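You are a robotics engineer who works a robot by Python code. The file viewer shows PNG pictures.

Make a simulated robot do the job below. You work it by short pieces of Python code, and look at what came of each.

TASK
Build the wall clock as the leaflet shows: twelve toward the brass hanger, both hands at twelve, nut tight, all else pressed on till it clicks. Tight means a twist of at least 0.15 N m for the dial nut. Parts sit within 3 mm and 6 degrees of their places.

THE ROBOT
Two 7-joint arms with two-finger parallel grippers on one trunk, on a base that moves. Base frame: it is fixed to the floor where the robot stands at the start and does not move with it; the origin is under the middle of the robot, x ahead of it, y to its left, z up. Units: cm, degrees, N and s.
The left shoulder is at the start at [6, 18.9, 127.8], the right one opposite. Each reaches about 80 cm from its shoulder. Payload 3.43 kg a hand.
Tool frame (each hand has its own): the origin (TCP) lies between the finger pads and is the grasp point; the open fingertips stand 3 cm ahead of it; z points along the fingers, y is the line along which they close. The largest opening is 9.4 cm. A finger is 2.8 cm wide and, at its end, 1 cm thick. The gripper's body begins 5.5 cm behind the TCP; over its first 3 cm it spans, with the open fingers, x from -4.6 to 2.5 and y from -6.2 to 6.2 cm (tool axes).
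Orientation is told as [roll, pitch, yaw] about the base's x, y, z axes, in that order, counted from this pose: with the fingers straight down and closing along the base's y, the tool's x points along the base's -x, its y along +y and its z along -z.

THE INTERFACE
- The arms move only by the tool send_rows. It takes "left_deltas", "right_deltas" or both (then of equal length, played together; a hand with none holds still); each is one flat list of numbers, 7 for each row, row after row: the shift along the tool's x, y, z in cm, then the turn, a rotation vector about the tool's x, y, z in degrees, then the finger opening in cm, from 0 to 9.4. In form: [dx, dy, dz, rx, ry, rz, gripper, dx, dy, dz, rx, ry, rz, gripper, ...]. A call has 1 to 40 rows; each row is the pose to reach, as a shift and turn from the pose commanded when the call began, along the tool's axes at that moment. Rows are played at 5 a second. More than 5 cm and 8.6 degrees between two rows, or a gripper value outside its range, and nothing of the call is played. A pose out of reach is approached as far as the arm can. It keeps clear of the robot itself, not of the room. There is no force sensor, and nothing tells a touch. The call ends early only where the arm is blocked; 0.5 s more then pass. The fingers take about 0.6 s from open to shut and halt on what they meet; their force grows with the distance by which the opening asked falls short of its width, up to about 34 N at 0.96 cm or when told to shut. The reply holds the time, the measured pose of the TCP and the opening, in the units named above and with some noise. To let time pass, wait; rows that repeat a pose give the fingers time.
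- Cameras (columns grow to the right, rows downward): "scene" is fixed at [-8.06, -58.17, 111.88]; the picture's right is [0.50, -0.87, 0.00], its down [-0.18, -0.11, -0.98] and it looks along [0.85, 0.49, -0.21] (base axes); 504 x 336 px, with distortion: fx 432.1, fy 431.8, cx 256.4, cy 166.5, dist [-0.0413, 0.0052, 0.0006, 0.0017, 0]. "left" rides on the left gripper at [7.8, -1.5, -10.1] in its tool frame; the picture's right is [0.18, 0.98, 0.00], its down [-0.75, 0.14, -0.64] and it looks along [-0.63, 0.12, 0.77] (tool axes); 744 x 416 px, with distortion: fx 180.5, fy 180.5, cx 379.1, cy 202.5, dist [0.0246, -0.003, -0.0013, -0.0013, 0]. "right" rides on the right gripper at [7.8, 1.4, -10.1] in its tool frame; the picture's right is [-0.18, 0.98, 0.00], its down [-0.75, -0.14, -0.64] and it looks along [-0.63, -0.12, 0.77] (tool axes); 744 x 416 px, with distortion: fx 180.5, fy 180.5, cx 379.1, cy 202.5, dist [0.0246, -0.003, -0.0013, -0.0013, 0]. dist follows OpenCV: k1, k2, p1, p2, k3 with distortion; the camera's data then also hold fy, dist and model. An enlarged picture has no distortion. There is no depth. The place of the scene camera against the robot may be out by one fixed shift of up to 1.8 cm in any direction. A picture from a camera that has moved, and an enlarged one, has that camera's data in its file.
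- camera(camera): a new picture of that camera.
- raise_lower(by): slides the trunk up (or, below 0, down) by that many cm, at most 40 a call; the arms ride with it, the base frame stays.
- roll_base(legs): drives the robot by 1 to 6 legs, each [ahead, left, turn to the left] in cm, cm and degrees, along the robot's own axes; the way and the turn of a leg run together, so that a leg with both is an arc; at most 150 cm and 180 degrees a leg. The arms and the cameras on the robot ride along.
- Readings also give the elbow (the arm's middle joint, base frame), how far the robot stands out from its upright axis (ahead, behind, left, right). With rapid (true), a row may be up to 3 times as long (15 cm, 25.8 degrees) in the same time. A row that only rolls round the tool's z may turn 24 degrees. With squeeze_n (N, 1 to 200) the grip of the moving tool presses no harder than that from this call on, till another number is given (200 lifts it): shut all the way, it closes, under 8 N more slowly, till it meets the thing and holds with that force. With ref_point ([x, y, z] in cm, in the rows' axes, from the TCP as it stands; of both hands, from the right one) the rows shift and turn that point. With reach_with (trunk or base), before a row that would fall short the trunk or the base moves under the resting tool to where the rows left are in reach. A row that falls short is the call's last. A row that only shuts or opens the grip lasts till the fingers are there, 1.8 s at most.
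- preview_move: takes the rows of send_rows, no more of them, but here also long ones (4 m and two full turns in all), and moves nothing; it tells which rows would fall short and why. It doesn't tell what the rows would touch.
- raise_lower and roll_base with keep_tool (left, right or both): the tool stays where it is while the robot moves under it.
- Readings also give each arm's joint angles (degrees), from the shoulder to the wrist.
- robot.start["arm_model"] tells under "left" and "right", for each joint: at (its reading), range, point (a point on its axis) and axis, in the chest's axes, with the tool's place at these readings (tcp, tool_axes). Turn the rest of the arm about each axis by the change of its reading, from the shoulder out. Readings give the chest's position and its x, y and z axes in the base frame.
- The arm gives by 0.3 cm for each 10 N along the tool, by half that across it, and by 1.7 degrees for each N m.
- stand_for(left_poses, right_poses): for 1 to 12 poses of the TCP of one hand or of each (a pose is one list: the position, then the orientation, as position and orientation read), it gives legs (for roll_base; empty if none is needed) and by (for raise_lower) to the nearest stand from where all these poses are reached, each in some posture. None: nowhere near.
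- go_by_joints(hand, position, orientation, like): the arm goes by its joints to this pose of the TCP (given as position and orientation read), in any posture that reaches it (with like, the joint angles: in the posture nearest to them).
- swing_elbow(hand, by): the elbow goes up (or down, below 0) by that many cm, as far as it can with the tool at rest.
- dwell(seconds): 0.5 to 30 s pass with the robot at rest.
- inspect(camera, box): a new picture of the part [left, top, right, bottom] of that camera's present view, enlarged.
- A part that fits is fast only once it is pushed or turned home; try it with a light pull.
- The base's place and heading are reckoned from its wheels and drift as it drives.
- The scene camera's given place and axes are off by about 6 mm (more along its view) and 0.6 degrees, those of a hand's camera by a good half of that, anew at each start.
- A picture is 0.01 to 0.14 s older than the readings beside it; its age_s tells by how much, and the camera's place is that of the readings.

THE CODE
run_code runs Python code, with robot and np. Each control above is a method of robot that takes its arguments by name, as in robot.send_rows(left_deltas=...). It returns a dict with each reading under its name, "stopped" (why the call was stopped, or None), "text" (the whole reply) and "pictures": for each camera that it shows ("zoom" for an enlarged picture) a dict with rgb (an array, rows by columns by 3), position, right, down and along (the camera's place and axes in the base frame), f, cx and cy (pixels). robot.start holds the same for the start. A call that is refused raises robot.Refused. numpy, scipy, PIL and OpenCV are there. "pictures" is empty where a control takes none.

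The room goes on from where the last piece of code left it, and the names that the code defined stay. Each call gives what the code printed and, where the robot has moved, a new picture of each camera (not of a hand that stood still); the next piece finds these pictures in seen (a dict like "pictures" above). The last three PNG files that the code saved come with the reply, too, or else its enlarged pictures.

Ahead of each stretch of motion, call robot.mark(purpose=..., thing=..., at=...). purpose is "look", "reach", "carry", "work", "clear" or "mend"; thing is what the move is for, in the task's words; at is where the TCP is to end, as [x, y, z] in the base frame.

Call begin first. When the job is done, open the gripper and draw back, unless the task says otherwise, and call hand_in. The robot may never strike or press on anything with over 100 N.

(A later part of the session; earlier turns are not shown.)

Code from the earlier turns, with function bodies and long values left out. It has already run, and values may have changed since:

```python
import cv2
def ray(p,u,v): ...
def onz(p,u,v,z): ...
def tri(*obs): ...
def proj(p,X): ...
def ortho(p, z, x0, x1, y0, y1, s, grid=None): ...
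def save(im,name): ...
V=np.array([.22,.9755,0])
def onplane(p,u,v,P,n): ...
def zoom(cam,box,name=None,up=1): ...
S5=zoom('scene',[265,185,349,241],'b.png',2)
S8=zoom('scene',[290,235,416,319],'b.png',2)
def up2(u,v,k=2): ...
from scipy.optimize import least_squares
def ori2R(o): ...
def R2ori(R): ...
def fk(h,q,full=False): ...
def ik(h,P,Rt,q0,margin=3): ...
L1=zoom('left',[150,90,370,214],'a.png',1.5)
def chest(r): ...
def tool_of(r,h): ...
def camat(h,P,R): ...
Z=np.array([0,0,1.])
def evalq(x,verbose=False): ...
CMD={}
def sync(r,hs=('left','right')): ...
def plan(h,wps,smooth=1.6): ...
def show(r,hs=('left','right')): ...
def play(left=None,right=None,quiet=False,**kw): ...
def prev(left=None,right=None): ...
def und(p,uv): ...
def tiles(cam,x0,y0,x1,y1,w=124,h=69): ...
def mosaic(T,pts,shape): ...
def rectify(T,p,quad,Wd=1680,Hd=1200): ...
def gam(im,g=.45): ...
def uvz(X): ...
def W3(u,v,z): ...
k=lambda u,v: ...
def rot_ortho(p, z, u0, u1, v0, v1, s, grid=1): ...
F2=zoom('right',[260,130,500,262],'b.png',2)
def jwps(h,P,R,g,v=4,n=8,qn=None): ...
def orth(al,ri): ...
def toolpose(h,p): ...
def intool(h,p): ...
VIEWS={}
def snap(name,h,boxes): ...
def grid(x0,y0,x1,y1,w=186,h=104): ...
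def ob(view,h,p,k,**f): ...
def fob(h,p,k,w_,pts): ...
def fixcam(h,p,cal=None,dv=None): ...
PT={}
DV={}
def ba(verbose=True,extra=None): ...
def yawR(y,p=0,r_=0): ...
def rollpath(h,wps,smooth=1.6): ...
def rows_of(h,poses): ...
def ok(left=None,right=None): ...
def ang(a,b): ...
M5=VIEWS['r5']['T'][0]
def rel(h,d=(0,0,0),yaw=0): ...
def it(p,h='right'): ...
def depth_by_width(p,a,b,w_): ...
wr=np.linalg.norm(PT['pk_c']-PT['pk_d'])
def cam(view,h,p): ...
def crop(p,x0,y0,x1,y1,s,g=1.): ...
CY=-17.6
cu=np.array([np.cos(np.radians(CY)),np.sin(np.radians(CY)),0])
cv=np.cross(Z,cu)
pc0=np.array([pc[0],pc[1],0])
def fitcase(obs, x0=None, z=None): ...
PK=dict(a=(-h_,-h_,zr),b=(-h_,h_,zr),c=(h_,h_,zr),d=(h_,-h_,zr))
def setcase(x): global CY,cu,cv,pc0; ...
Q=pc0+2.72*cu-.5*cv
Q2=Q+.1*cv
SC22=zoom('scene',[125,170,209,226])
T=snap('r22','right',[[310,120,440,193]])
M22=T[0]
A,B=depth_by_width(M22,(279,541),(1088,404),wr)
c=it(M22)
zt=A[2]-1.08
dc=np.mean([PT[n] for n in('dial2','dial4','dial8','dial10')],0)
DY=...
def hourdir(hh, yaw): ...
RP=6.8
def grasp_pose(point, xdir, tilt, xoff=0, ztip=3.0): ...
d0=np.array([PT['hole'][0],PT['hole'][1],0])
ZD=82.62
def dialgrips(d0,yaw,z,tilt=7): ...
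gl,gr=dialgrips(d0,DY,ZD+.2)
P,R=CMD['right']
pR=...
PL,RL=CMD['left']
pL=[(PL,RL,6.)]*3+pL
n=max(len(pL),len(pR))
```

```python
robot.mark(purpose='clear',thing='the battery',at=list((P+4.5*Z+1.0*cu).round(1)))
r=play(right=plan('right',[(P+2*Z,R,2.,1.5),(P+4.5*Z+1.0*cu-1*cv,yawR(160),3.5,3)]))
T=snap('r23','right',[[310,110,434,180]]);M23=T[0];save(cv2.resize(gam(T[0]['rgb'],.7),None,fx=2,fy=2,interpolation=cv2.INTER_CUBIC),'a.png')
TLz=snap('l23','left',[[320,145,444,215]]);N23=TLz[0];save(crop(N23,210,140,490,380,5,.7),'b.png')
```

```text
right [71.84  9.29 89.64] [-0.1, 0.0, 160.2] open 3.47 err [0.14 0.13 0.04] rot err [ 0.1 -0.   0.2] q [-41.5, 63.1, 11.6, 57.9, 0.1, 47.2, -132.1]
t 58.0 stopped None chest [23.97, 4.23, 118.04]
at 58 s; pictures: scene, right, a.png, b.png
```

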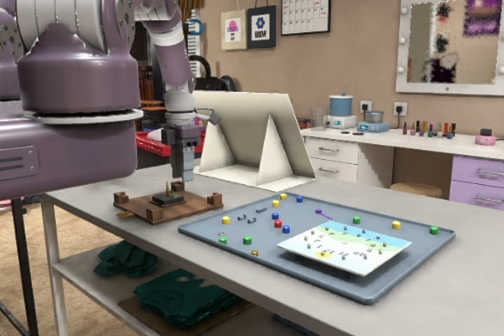

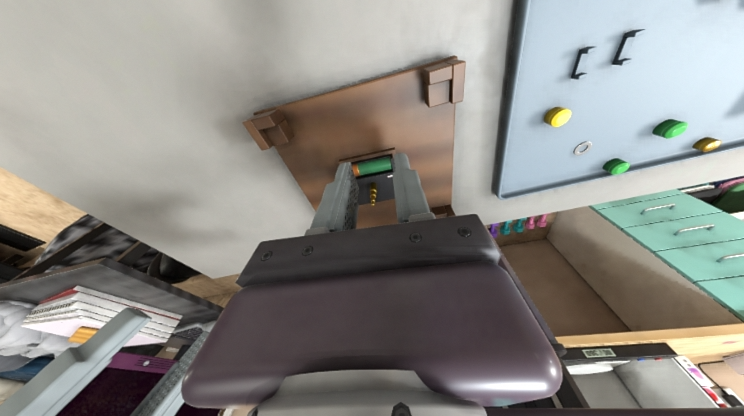

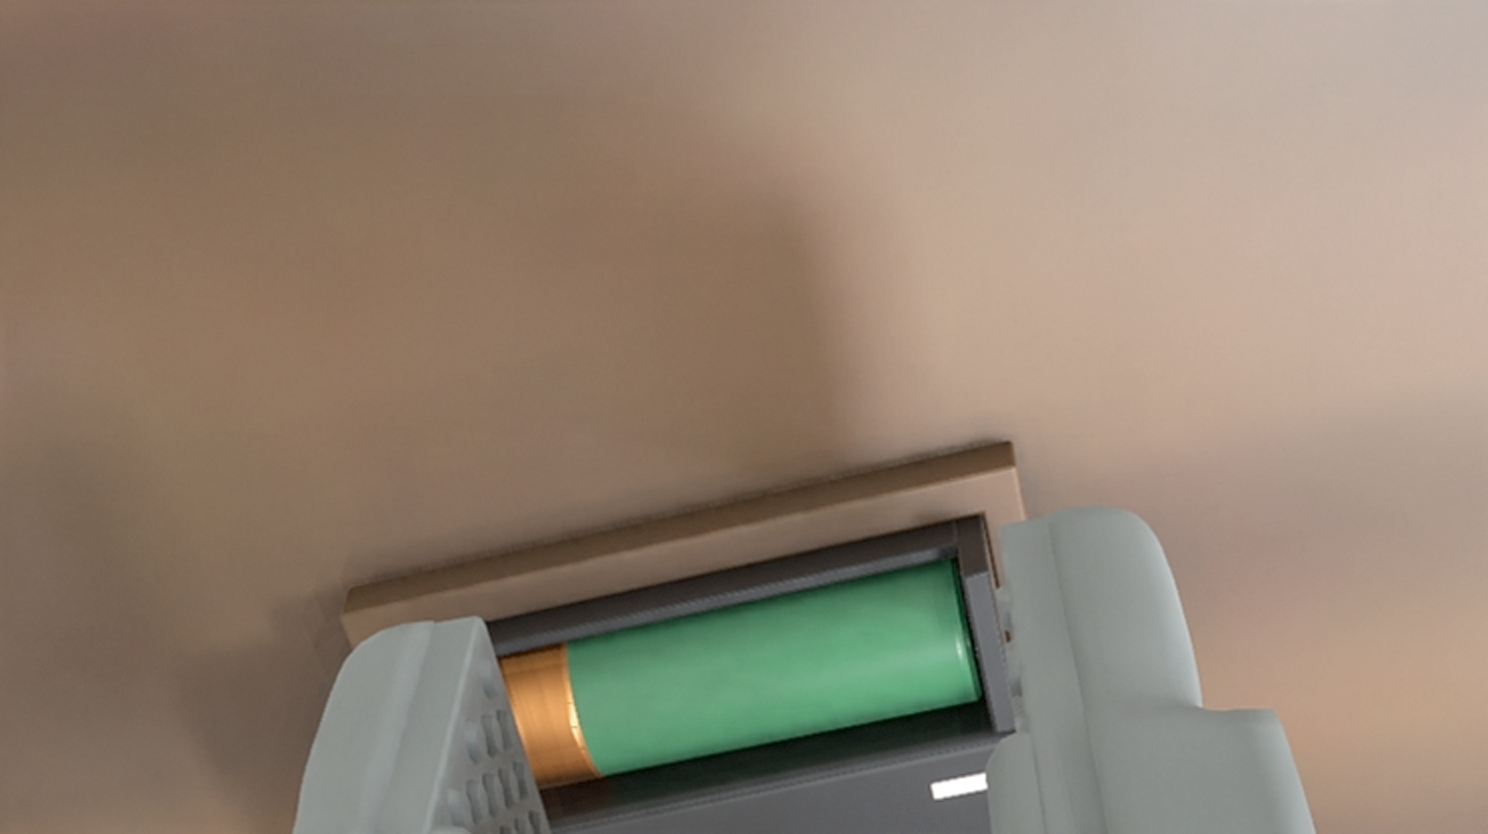

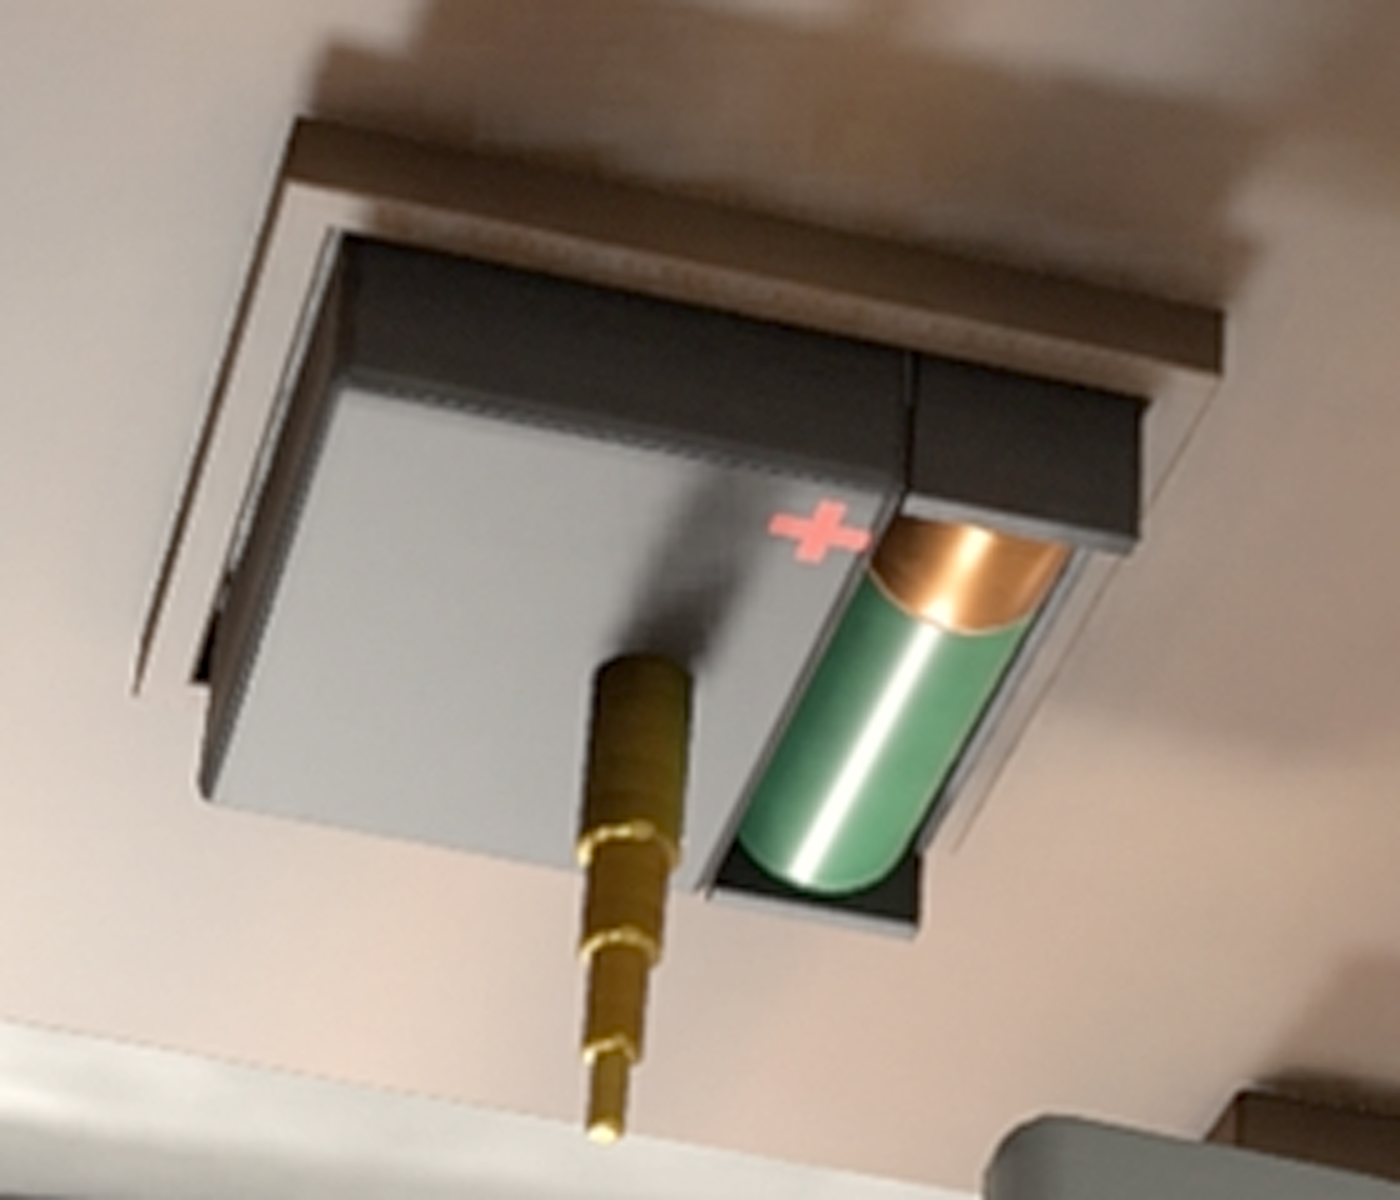

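```python
cl=fixcam('left',N23);cr=fixcam('right',M23)
k5=lambda u,v:((u+.5)/5-.5+210,(v+.5)/5-.5+140)
x=fitcase([(cl,*k5(288,180),PK['b']),(cl,*k5(1222,372),PK['c']),(cl,*k5(135,695),PK['a']),(cr,*up2(342,616),PK['c']),(cr,*up2(1015,466),PK['d'])]);setcase(x)
R=yawR(180+CY);Pm=pc0+85.2*Z
robot.mark(purpose='mend',thing='lift the movement clear and press it home again',at=list(Pm.round(1)))
r=play(right=plan('right',[(Pm+4.6*Z+1.5*cu,R,6.6,2),(Pm+3*Z,R,6.6,2),(Pm,R,6.4,1.3)]),squeeze_n=34)
r=play(right=[(Pm,R,0)])
T=snap('r24','right',[[310,110,434,180]]);a0=T[0]['rgb']
r=play(right=plan('right',[(Pm+3.2*Z,R,0,1.2),(Pm+1.0*Z,R,0,1.)]))
T=snap('r25','right',[[310,110,434,180]]);M25=T[0];save(cv2.resize(gam(np.vstack([a0,T[0]['rgb']]),.7),None,fx=2,fy=2,interpolation=cv2.INTER_CUBIC),'a.png')
```

```text
case [ 6.864e+01  1.155e+01 -1.643e+01  4.000e-02] res [ 2.2 -1.7  3.3 -1.7  3.7 -0.5  1.4  3.7  1.9  0.2  0.8]
right [68.52 11.57 85.28] [0.0, 0.1, 163.7] open 6.43 err [-0.12  0.02  0.08] rot err [-0.  -0.1  0.1] q [-45.5, 65.1, 14.8, 59.4, -0.2, 40.5, -131.2]
t 59.8 stopped None chest [23.94, 4.22, 118.04]
right [68.61 11.52 85.27] [0.3, 0.1, 163.6] open 5.52 err [-0.03 -0.03  0.07] rot err [-0.3 -0.   0. ] q [-45.5, 65.4, 14.5, 59.0, -0.1, 41.1, -131.2]
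t 60.8 stopped None chest [23.92, 4.22, 118.04]
right [68.63 11.62 86.34] [0.3, 0.1, 163.6] open 5.52 err [-0.01  0.07  0.14] rot err [-0.3 -0.   0. ] q [-45.6, 64.0, 14.6, 59.7, -0.2, 41.7, -131.2]
t 62.7 stopped None chest [23.94, 4.23, 118.04]
at 63 s; pictures: scene, right, a.png
```

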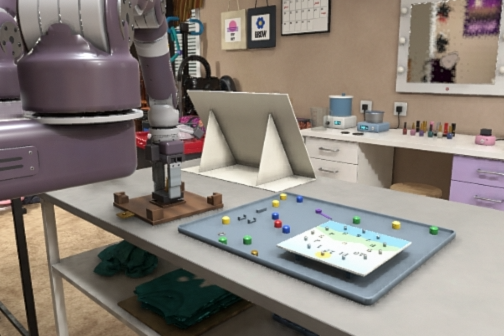

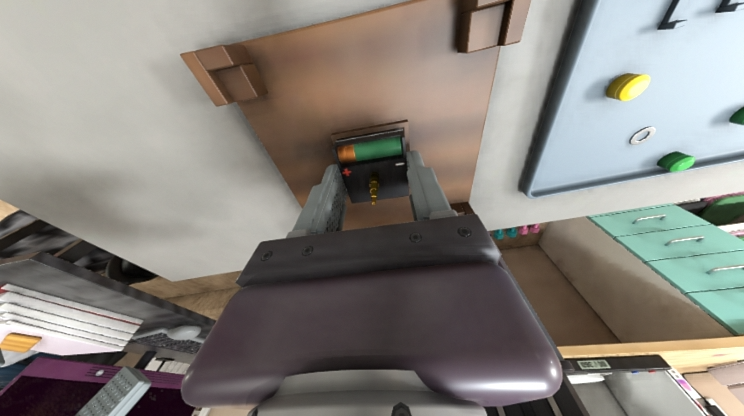

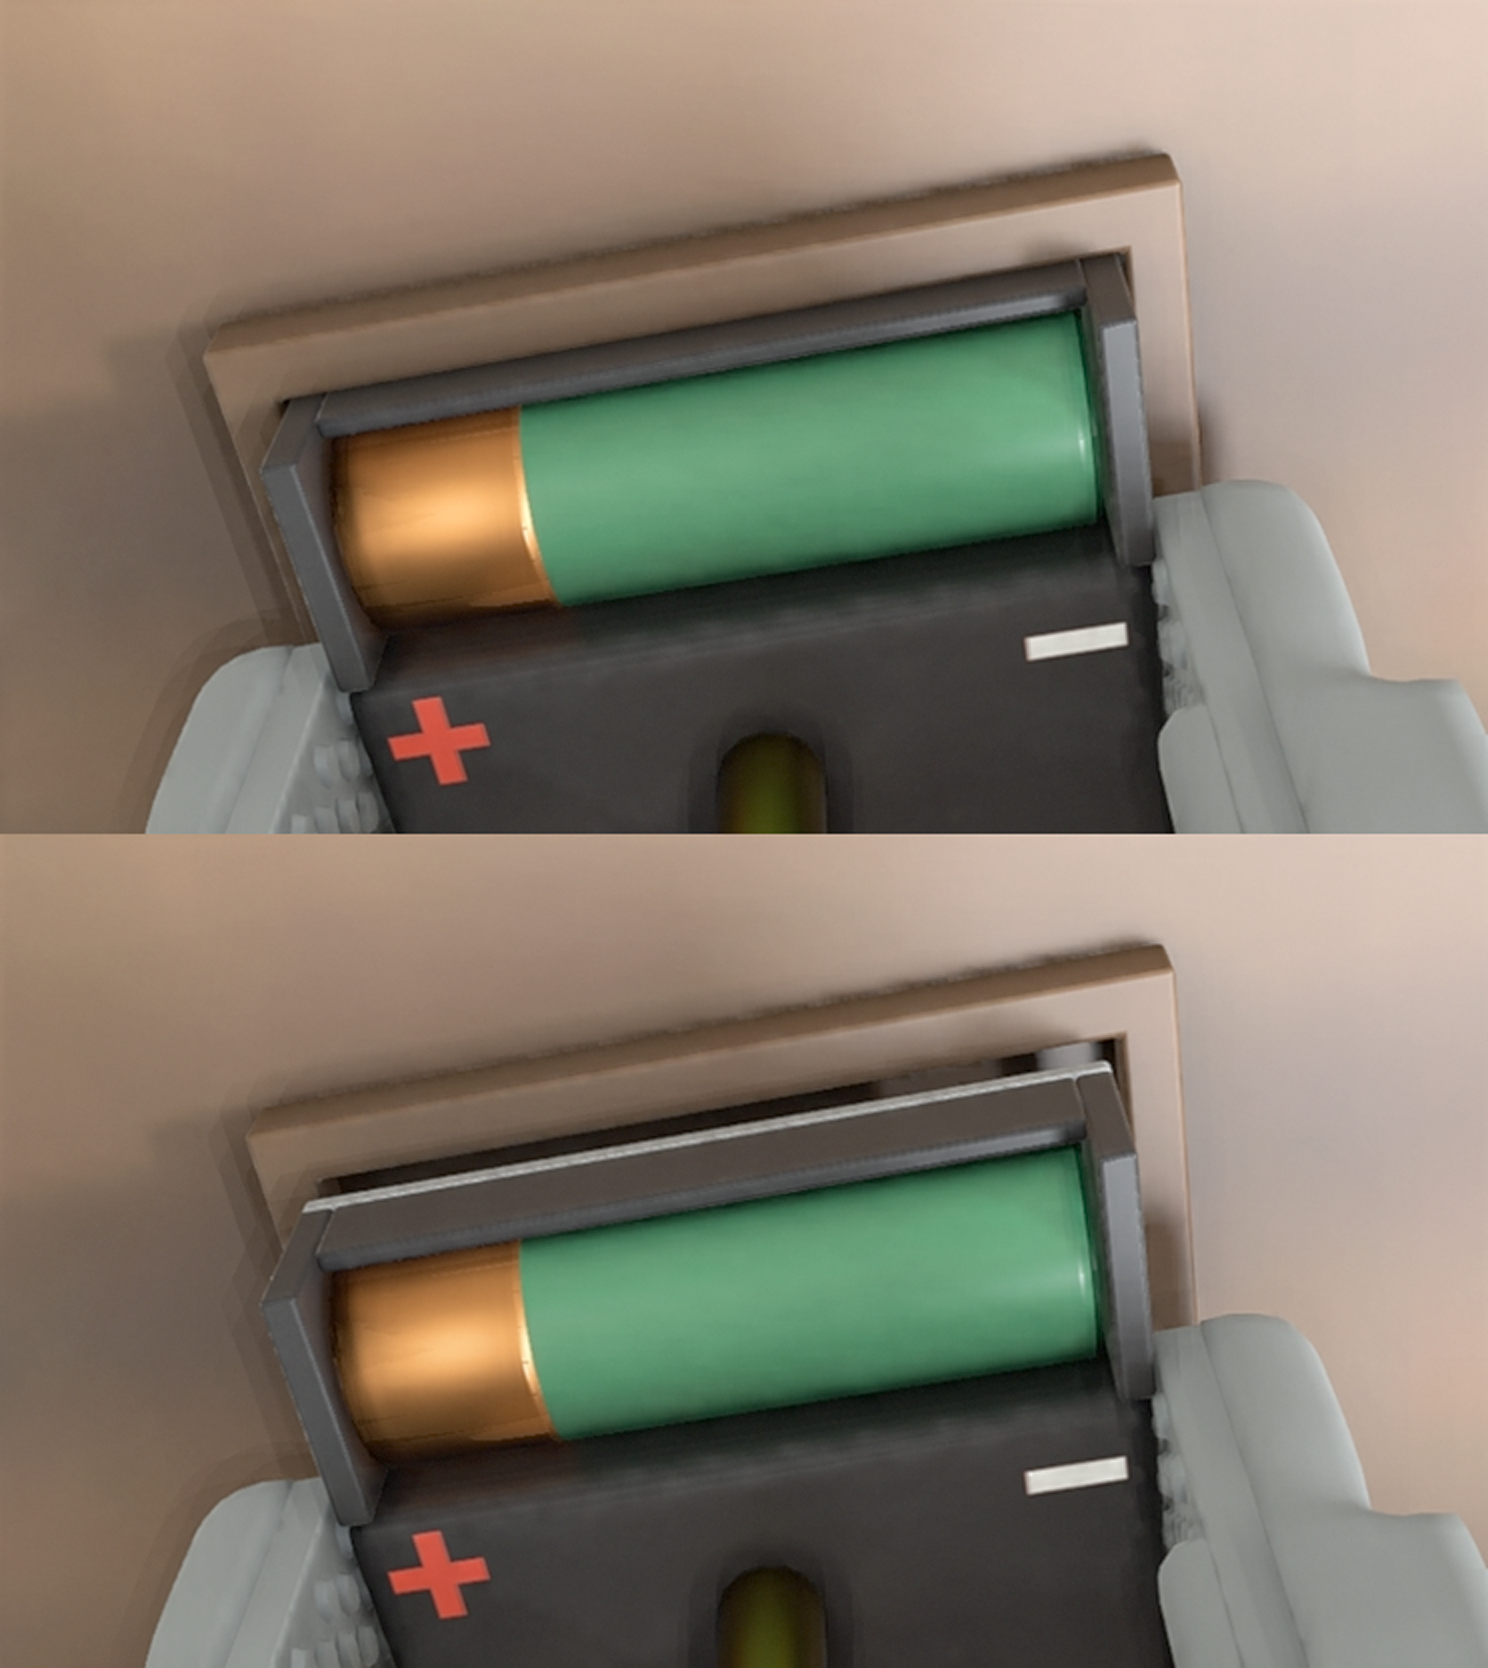

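```python
print('rim outer',depth_by_width(M25,(247,1138-834),(1173,970-834),wr))
print('rim inner',depth_by_width(M25,(316,1181-834),(1127,1032-834),5.72))
print('mov bottom',depth_by_width(M25,(305,1202-834),(1108,1061-834),5.56))
print('mov top',depth_by_width(M25,(260,1302-834),(1135,1154-834),5.56))
M24=VIEWS['r24']['T'][0]
print('seated rim outer',depth_by_width(M24,(204,354),(1181,181),wr))
```

```text
rim outer (array([ 3.25, -3.13,  4.51]), array([3.19, 3.33, 4.51]))
rim inner (array([ 2.9 , -2.74,  4.43]), array([2.87, 2.98, 4.43]))
mov bottom (array([ 2.9 , -2.75,  4.05]), array([2.84, 2.81, 4.05]))
mov top (array([ 2.89, -2.76,  2.45]), array([2.81, 2.8 , 2.45]))
seated rim outer (array([ 3.3 , -3.21,  3.51]), array([3.23, 3.25, 3.51]))
at 63 s; pictures: none, as the robot has not moved
```

```python
P,R=CMD['right'];Pm=Pm-.08*R[:,0]+.06*R[:,1]
robot.mark(purpose='work',thing='press the movement home',at=list(Pm.round(1)))
r=play(right=[(Pm+z_*Z,R,0) for z_ in(.9,.6,.3,0,-.3,-.6,-.9,-.9)])
M26=snap('r26','right',[[310,110,434,180]])[0]
r=play(right=[(Pm-.4*Z,R,0),(Pm-.05*Z,R,0)],quiet=True)
M27=snap('r27','right',[[310,110,434,180]])[0]
robot.mark(purpose='work',thing='try the movement with a light sideways pull',at=list(Pm.round(1)))
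r=play(right=[(Pm-.05*Z+.12*R[:,1],R,0),(Pm-.05*Z+.25*R[:,1],R,0)],squeeze_n=6)
M28=snap('r28','right',[[310,110,434,180]])[0]
save(np.vstack([np.hstack([crop(m,80,130,220,260,4,.7),crop(m,500,60,640,190,4,.7)]) for m in(M26,M27,M28)]),'a.png')
```

```text
right [68.54 11.65 85.24] [0.0, 0.2, 163.6] open 5.52 err [-0.    0.14  0.94] rot err [-0.1 -0.2  0. ] q [-45.5, 65.7, 14.6, 58.5, -0.2, 41.0, -131.1]
t 64.3 stopped None chest [23.78, 4.11, 118.04]
right [68.51 11.63 85.24] [0.0, 0.1, 163.6] open 5.58 err [0.04 0.36 0.09] rot err [-0.  -0.1  0. ] q [-45.5, 64.8, 15.1, 59.5, -0.1, 40.3, -131.3]
t 65.6 stopped None chest [23.99, 4.21, 117.95]
at 66 s; pictures: scene, right, a.png
```

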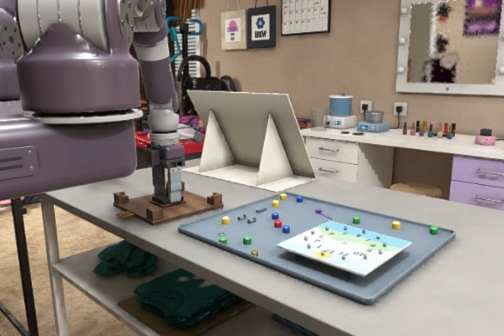

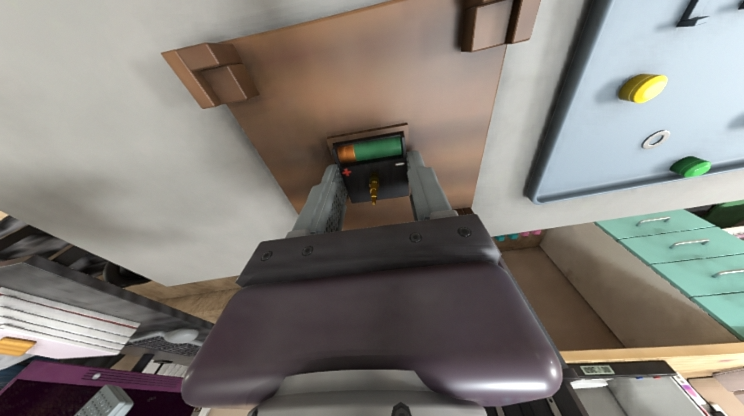

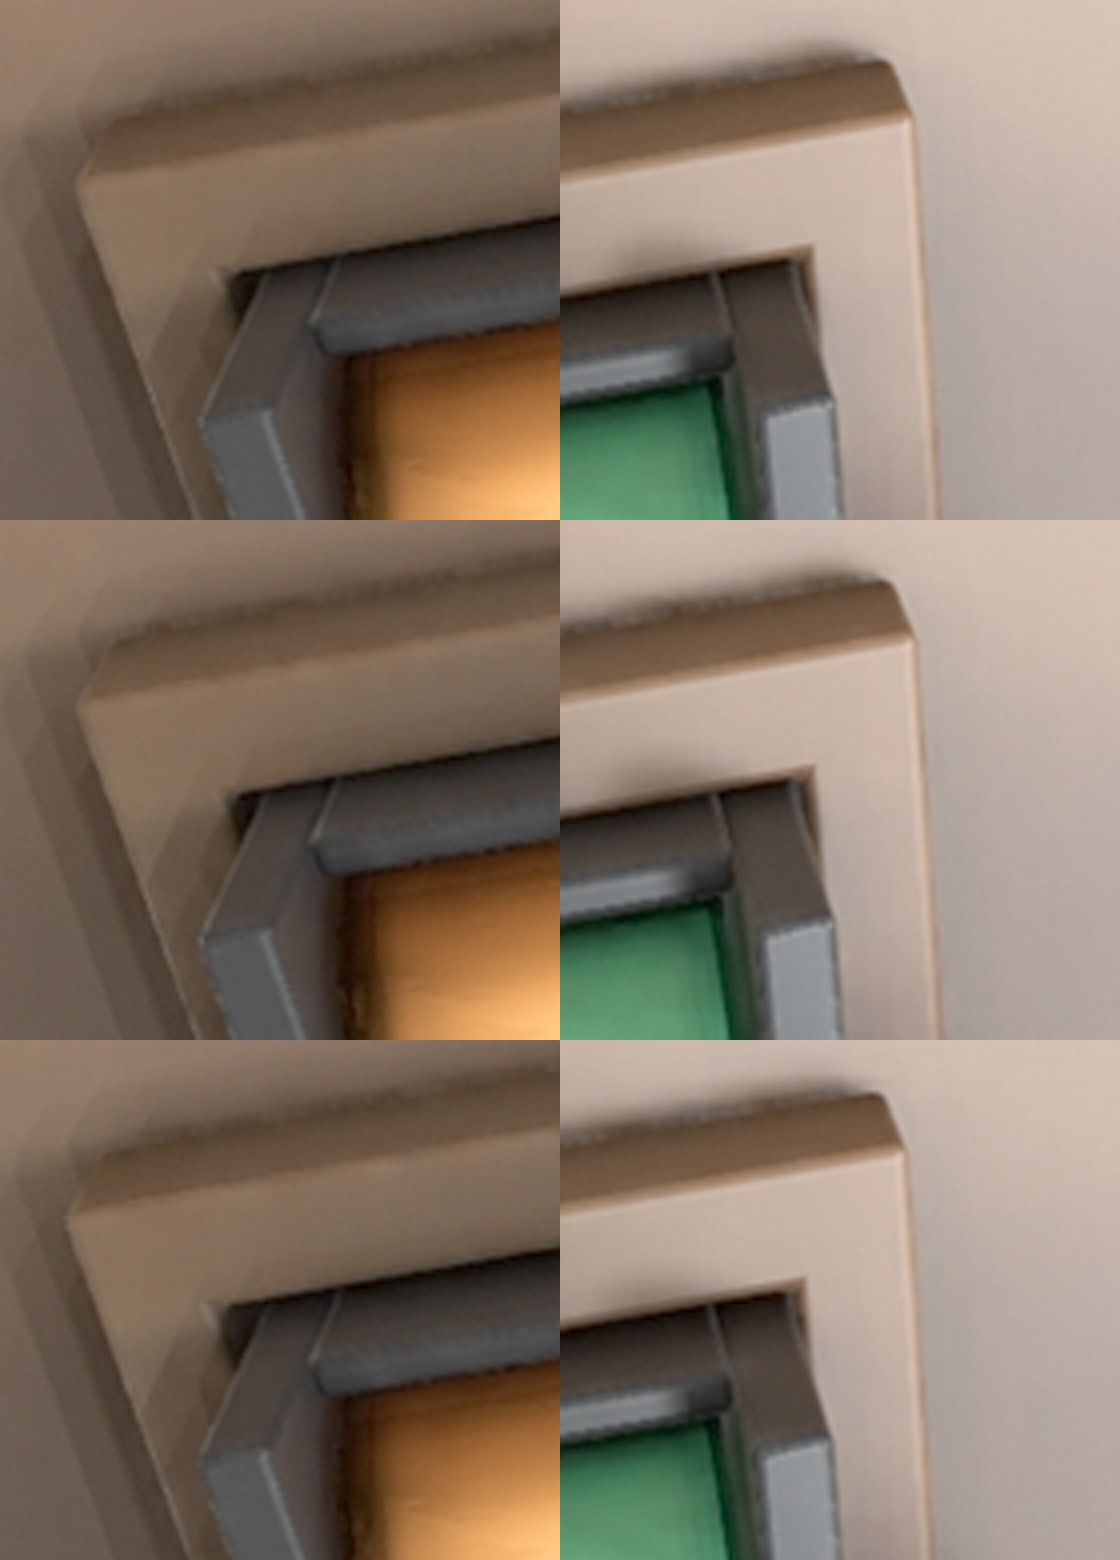

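```python
for m in(M25,M26,M27,M28): print((toolpose('right',m)[0]-Pm).round(2)@R)
TLz=snap('l28','left',[[320,145,444,215]]);save(np.vstack([N23['rgb'],TLz[0]['rgb']]),'b.png')
```

```text
[-0.01414425 -0.04795769 -1.05      ]
[-0.12309889 -0.09923035  0.07      ]
[-0.11178349 -0.0608642   0.        ]
[-0.09763924 -0.01290651  0.        ]
at 66 s; pictures: b.png
```

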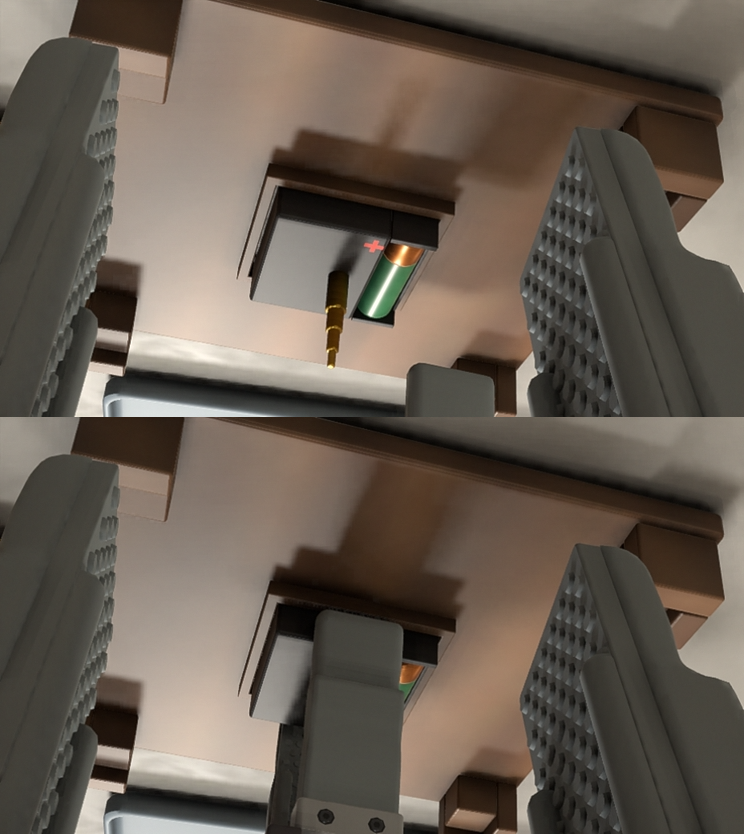

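```python
P,R=CMD['right']
robot.mark(purpose='clear',thing='the movement',at=list((P+5*Z).round(1)))
r=play(right=[(P,R,6.6)],squeeze_n=20)
M29=snap('r29','right',[[310,110,434,180]])[0]
save(np.vstack([np.hstack([crop(m,60,130,200,260,4,.7),crop(m,480,60,620,190,4,.7)]) for m in(M27,M28,M29)]),'a.png')
def locate(ref,img,box,search=30):
    x0,y0,x1,y1=box;t=cv2.cvtColor(ref['rgb'][y0:y1,x0:x1],cv2.COLOR_RGB2GRAY).astype(np.float32)
    X0=max(0,x0-search);Y0=max(0,y0-search)
    s=cv2.cvtColor(img['rgb'][Y0:y1+search,X0:x1+search],cv2.COLOR_RGB2GRAY).astype(np.float32)
    m=cv2.matchTemplate(s,t,cv2.TM_CCOEFF_NORMED);j,i=np.unravel_index(m.argmax(),m.shape)
    sub=lambda a,b,c:.5*(a-c)/(a-2*b+c)
    return np.array([X0+i-x0+sub(*m[j,i-1:i+2]),Y0+j-y0+sub(*m[j-1:j+2,i])]).round(2)
for m in(M26,M28,M29): print('rim',locate(M27,m,(550,68,605,105)),'plus',locate(M27,m,(188,342,252,398),15),'minus',locate(M27,m,(505,305,570,335)))
```

```text
right [68.55 11.3  85.12] [0.0, 0.1, 163.5] open 6.57 err [ 0.08  0.03 -0.03] rot err [-0.  -0.1 -0.1] q [-45.4, 64.8, 15.4, 59.7, -0.1, 40.0, -131.3]
t 66.1 stopped None chest [24.05, 4.1, 117.89]
rim [-0.35 -0.07] plus [ 0.02 -0.01] minus [ 0.04 -0.02]
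rim [-2.25 -1.82] plus [-0.32  0.08] minus [-0.29 -0.06]
Traceback (most recent call last):
  File "code61", line 14, in <module>
    for m in(M26,M28,M29): print('rim',locate(M27,m,(550,68,605,105)),'plus',locate(M27,m,(188,342,252,398),15),'minus',locate(M27,m,(505,305,570,335)))
                                                                             ~~~~~~^^^^^^^^^^^^^^^^^^^^^^^^^^^^
  File "code61", line 13, in locate
    return np.array([X0+i-x0+sub(*m[j,i-1:i+2]),Y0+j-y0+sub(*m[j-1:j+2,i])]).round(2)
                             ~~~^^^^^^^^^^^^^^^
TypeError: locate.<locals>.<lambda>() missing 3 required positional arguments: 'a', 'b', and 'c'
at 66 s; pictures: scene, right, a.png
```

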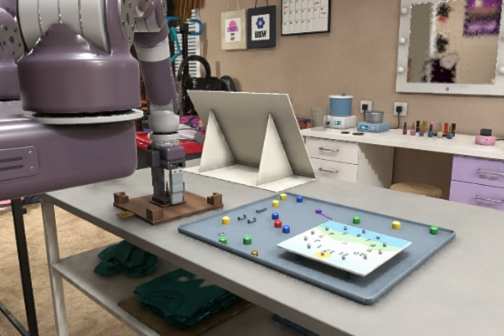

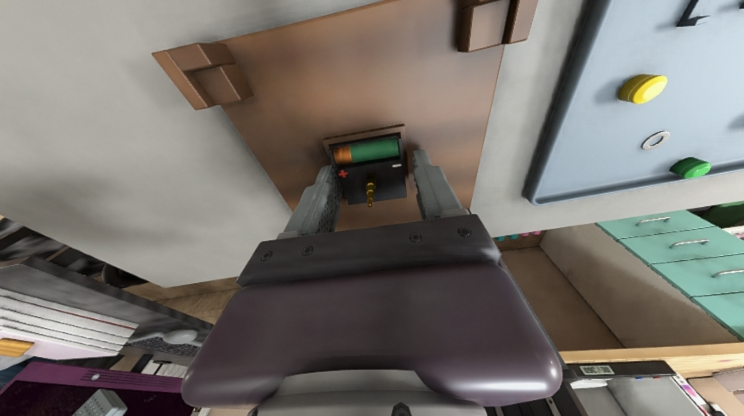

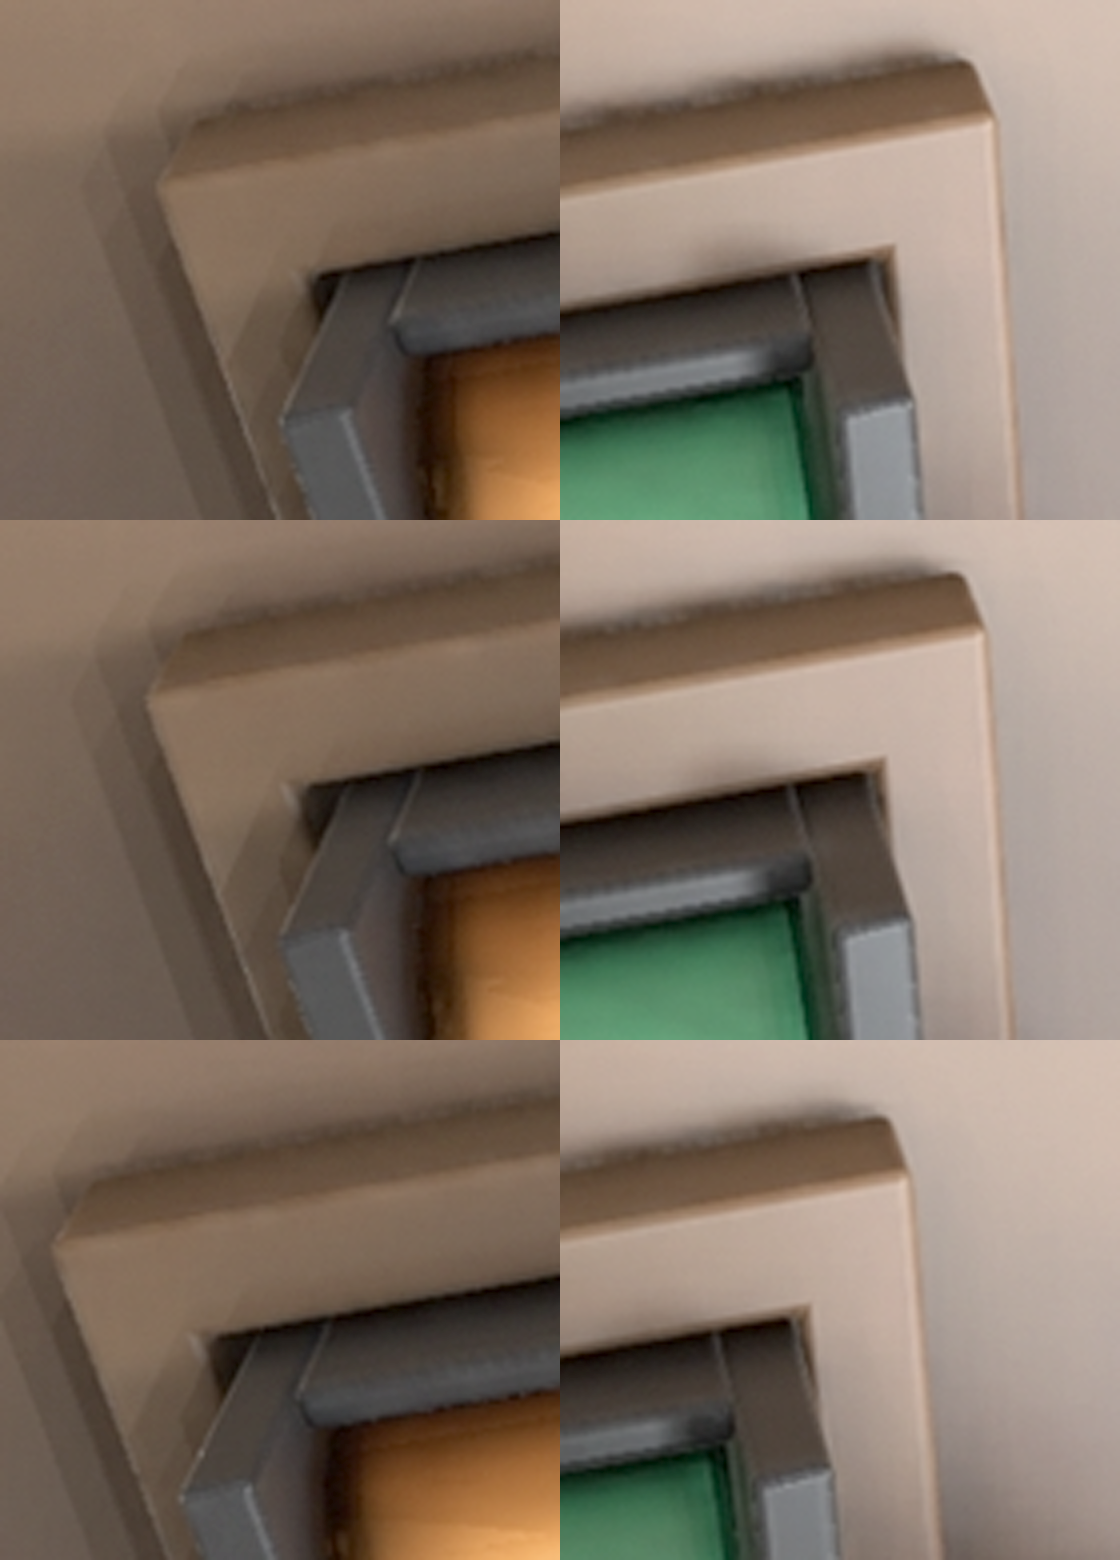

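```python
P,R=CMD['right']
ZD=82.7
gl,gr=dialgrips(d0,DY,ZD+.2)
pR=plan('right',[(P+2.5*Z,R,6.6,2),(P+5.5*Z+1.5*cu,yawR(160),6.6,3),(W3(69,0,91.5),yawR(135,-3),3.5,4),(gr[0]+5*Z+2*V,gr[1],2.2,4),(gr[0]+2.6*Z,gr[1],2.2,2)])
PL,RL=CMD['left']
pL=plan('left',[(W3(63,20,95.5),ori2R([0,-13,-88]),3.5,3.8),(gl[0]+5*Z+3*V,gl[1],2.2,3.8),(gl[0]+2.6*Z,gl[1],2.2,2)])
pL=[(PL,RL,6.)]*3+pL
n=max(len(pL),len(pR))
print([round(float(np.linalg.norm(pL[min(i,len(pL)-1)][0]-pR[min(i,len(pR)-1)][0])),1) for i in range(n)])
if ok(left=pL,right=pR):
    robot.mark(purpose='reach',thing='the dial',at=list(gr[0].round(1)))
    r=play(left=pL,right=pR,squeeze_n=20)
    M30=snap('r30','right',[[280,100,480,212]]+grid(130,0,620,240))[0]
    N30=snap('l30','left',[[280,100,480,212]]+grid(130,0,620,240))[0]
    save(cv2.resize(M30['rgb'],None,fx=2,fy=2,interpolation=cv2.INTER_CUBIC),'a.png');save(cv2.resize(N30['rgb'],None,fx=2,fy=2,interpolation=cv2.INTER_CUBIC),'b.png')
```

```text
[23.9, 23.1, 22.8, 23.8, 24.4, 24.6, 24.7, 24.9, 25.1, 25.3, 25.5, 25.7, 25.9, 26.1, 26.3, 26.5, 25.5, 23.3, 20.3, 17.1, 15.0, 13.8, 13.3]
left [ 59.51 -29.08  88.35] [0.0, -6.8, -72.7] open 2.22 err [-0.01 -0.13 -0.19] rot err [0.2 0.1 0. ] q [-49.2, 69.5, 5.6, 56.7, 1.8, 41.4, -11.5]
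right [ 63.44 -41.84  88.51] [0.2, -7.0, 107.6] open 2.23 err [-0.04 -0.15 -0.03] rot err [-0.1  0.2  0.4] q [22.7, 53.3, 20.2, 69.5, 5.8, 42.8, -148.0]
t 71.8 stopped None chest [23.99, 3.77, 118.06]
at 72 s; pictures: scene, right, left, a.png, b.png
```

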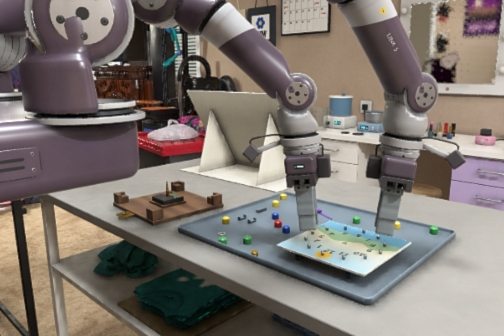

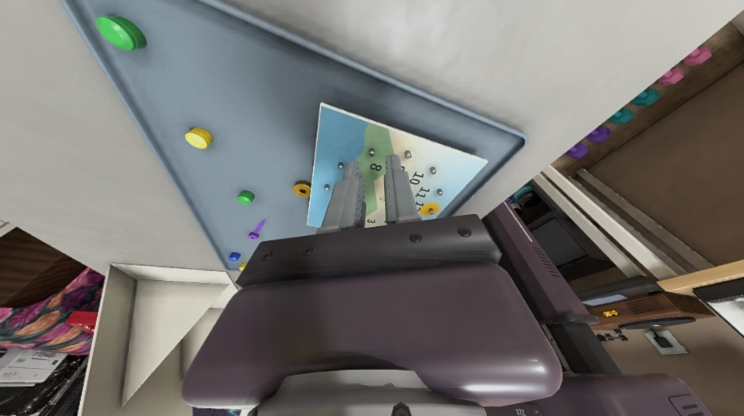

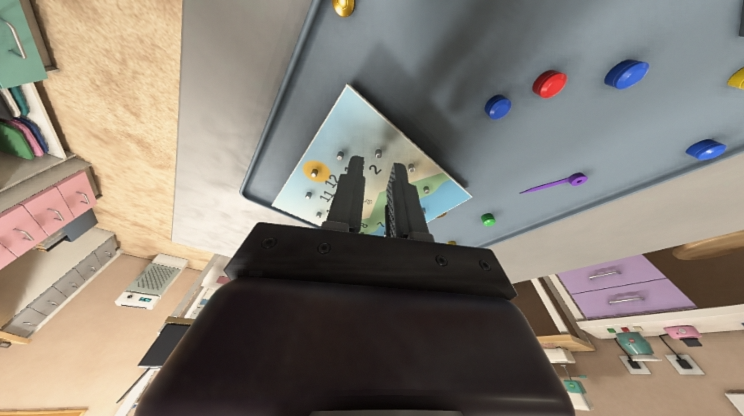

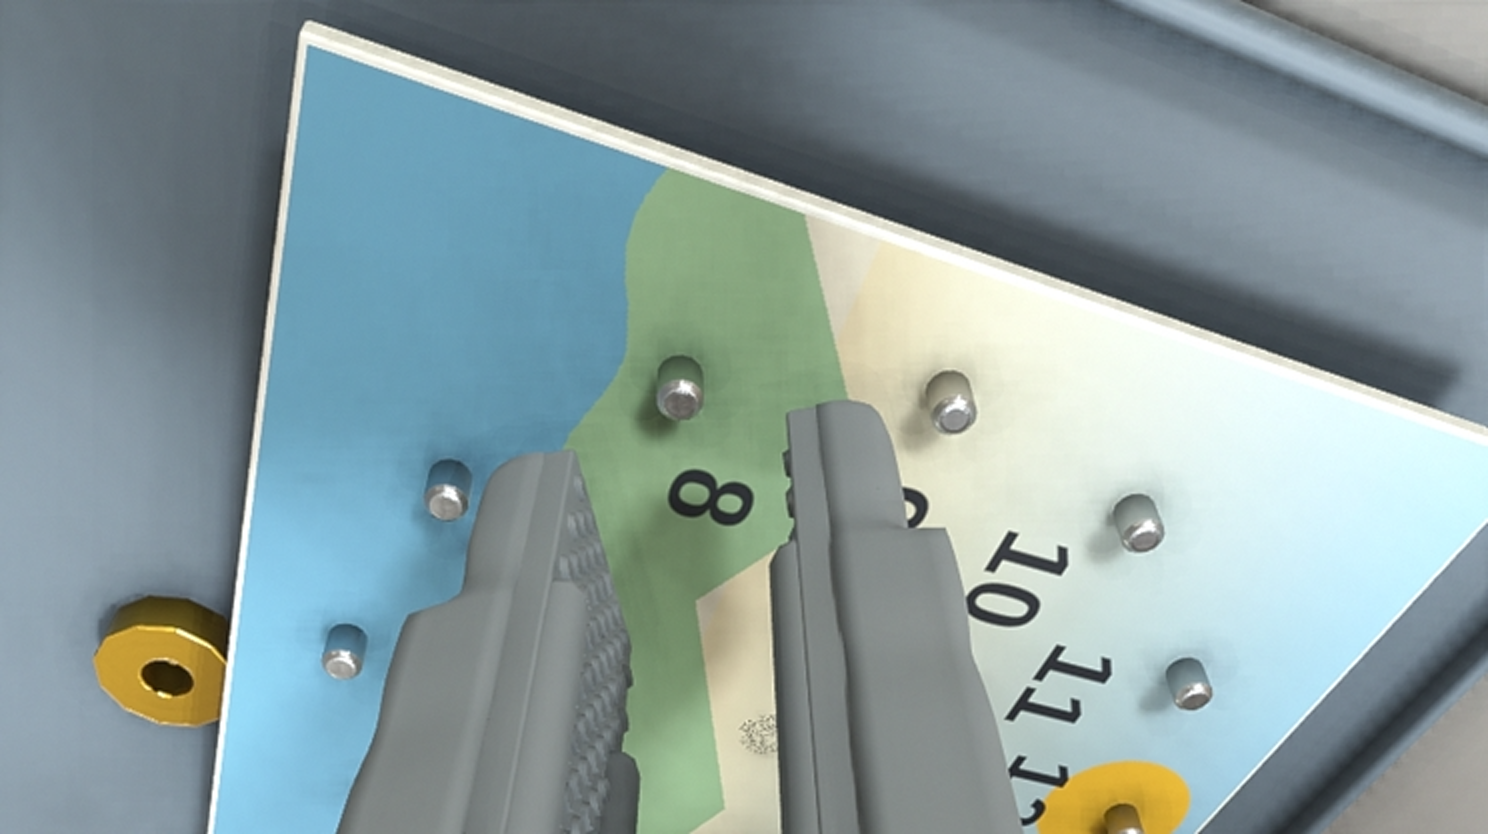

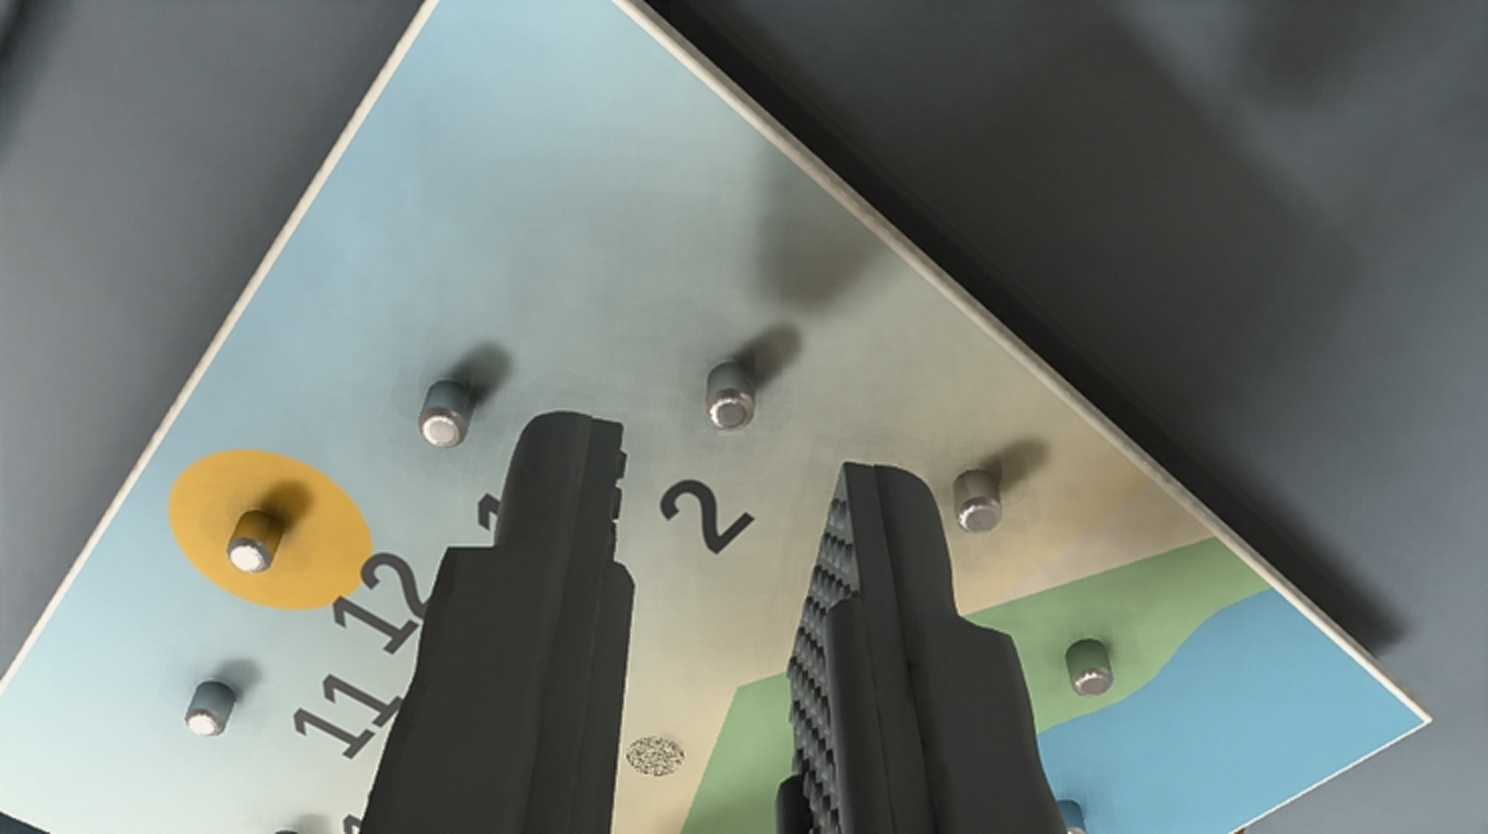

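```python
ob('r30','right',M30,2,p6=(343,664),p7=(447,505),p8=(680,403),p9=(955,418),p10=(1142,536),p11=(1193,696),dial8=(303,41),nut=(167,677))
ob('l30','left',N30,2,p11=(204,721),p12=(248,557),p1=(441,430),p2=(732,412),p3=(981,516),p4=(1093,682),dial4=(1432,719),hole=(655,755))
ob('r1','right',F2,2,p12=(541,68),p1=(649,74),p2=(738,131),p3=(782,215),p4=(773,299),p5=(722,364),p6=(643,396),p7=(554,392),p8=(474,351),p9=(418,280),p10=(406,192),p11=(449,113))
ob('s','scene',S8,2,p12=(263,126),p11=(427,159),p10=(596,156),p9=(714,118),p8=(748,61),p1=(156,72),p2=(132,13))
ob('r5','right',M5,2,nut=(52,731))
ob('r16','right',VIEWS['r16']['T'][0],2,red=(1398,213));ob('l1','left',L1,1.5,red=(639,198));ob('s','scene',S5,2,red=(160,419))
fob('right',M30,2,2.23,{(1,1):(788,412),(1,-1):(574,449)})
fob('left',N30,2,2.22,{(1,-1):(624,423),(1,1):(845,462)})
ba()
ks=[1,2,3,4,6,7,8,9,10,11,12]
def f(x): return np.concatenate([np.r_[x[0],x[1],x[4]]+x[3]*hourdir(i,x[2])-PT['p%d'%i] for i in ks])
s=least_squares(f,[61.5,-35.3,-12.7,6.8,83.5]);print(s.x.round(2),np.abs(s.fun).max().round(2))
print({n:uvz(PT[n]) for n in('hole','dial2','dial4','dial8','dial10','nut','p2','p8')})
print('tool',onz(it(M30),*up2(680,403),4.95).round(2),onz(it(N30,'left'),*up2(732,412),4.8).round(2))
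```

```text
left [ 0.2  -0.04 -0.09 -0.35  0.24  0.08] +- [0.03 0.04 0.06 0.13 0.11 0.1 ]
right [ 0.27  0.22 -0.68 -0.37  0.45  0.08] +- [0.04 0.05 0.06 0.15 0.11 0.09]
scene [-0.02  0.21  0.71  0.26 -0.32  0.05] +- [0.17 0.23 0.14 0.14 0.1  0.13]
finger [-0.05  0.08  0.  ] cost 55.4 n 405
views {'l1': [0.03, -0.02, -0.03, 0.02, -0.04, -0.05], 'l30': [-0.01, 0.0, -0.03, 0.02, 0.0, -0.04], 'l6': [-0.01, 0.02, -0.03, 0.05, 0.03, 0.0], 'r1': [0.01, -0.01, 0.04, -0.02, -0.06, 0.03], 'r16': [-0.02, 0.02, 0.0, 0.02, 0.02, -0.01], 'r3': [-0.02, 0.01, -0.01, 0.01, 0.01, 0.06], 'r30': [0.0, -0.0, 0.04, 0.03, -0.01, -0.03], 'r4': [0.06, -0.01, -0.0, 0.02, -0.04, -0.06], 'r5': [-0.04, 0.0, -0.02, 0.02, 0.04, -0.04], 'r6': [0.0, -0.02, 0.03, 0.01, -0.01, 0.09]}
big [('right', (7.1, 1, 1), [-3.3, -0.7]), ('right', (7.1, 1, -1), [4.1, -1.3])]
[ 61.54 -35.3  -12.46   6.79  83.34] 0.04
{'hole': array([ 67.81, -20.92,  82.72]), 'dial2': array([ 59.5 , -12.33,  82.45]), 'dial4': array([ 76.25, -12.4 ,  82.67]), 'dial8': array([ 76.29, -29.29,  82.71]), 'dial10': array([ 59.4 , -29.4 ,  82.59]), 'nut': array([ 77.44, -17.57,  81.24]), 'p2': array([ 64.41, -15.03,  83.33]), 'p8': array([ 71.22, -26.75,  83.33])}
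tool [ 0.78 -0.16  4.95] [0.85 0.07 4.8 ]
at 72 s; pictures: none, as the robot has not moved
```

```python
d0=np.array([s.x[0],s.x[1],0]);DY=s.x[2];RP=6.8
def truepose(view,h,p):
    q=fixcam(h,p,np.zeros(6),DV.get(view));return toolpose(h,q)
offs={}
for h,v_,p_ in(('left','l30',N30),('right','r30',M30)):
    Pt,Rt=truepose(v_,h,p_);offs[h]=(Pt+3*Rt[:,2])-(CMD[h][0]+3*CMD[h][1][:,2]);print(h,offs[h].round(2))
gl,gr=[grasp_pose(d0+RP*hourdir(hh,DY)+82.80*Z,hourdir(hh,DY),7,.7) for hh in(2,8)]
GL=(gl[0]-offs['left'],gl[1]);GRr=(gr[0]-offs['right'],gr[1])
r=play(left=plan('left',[(GL[0]+.8*Z,GL[1],1.6,1.2),(*GL,1.6,.6)]),right=plan('right',[(GRr[0]+.8*Z,GRr[1],1.6,1.2),(*GRr,1.6,.6)]))
M31=snap('r31','right',[[315,130,439,200]])[0];N31=snap('l31','left',[[315,130,439,200]])[0]
save(np.vstack([M31['rgb'],N31['rgb']]),'a.png')
SC31=zoom('scene',[270,205,420,280],'b.png',2.5)
```

```text
left [-0.03 -0.06 -0.16]
right [-0.08 -0.16  0.11]
left [ 59.67 -29.12  85.94] [0.1, -6.8, -72.4] open 1.63 err [ 0.05 -0.05 -0.09] rot err [ 0.2 -0.   0.1] q [-49.1, 73.6, 5.4, 53.5, 1.8, 40.8, -11.3]
right [ 63.56 -41.45  86.  ] [0.1, -7.1, 107.6] open 1.61 err [-0.   -0.14  0.24] rot err [0.1 0.1 0.1] q [22.4, 57.4, 20.5, 66.9, 6.3, 41.0, -148.2]
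t 73.3 stopped None chest [23.91, 3.83, 117.99]
at 73 s; pictures: scene, right, left, a.png, b.png
```

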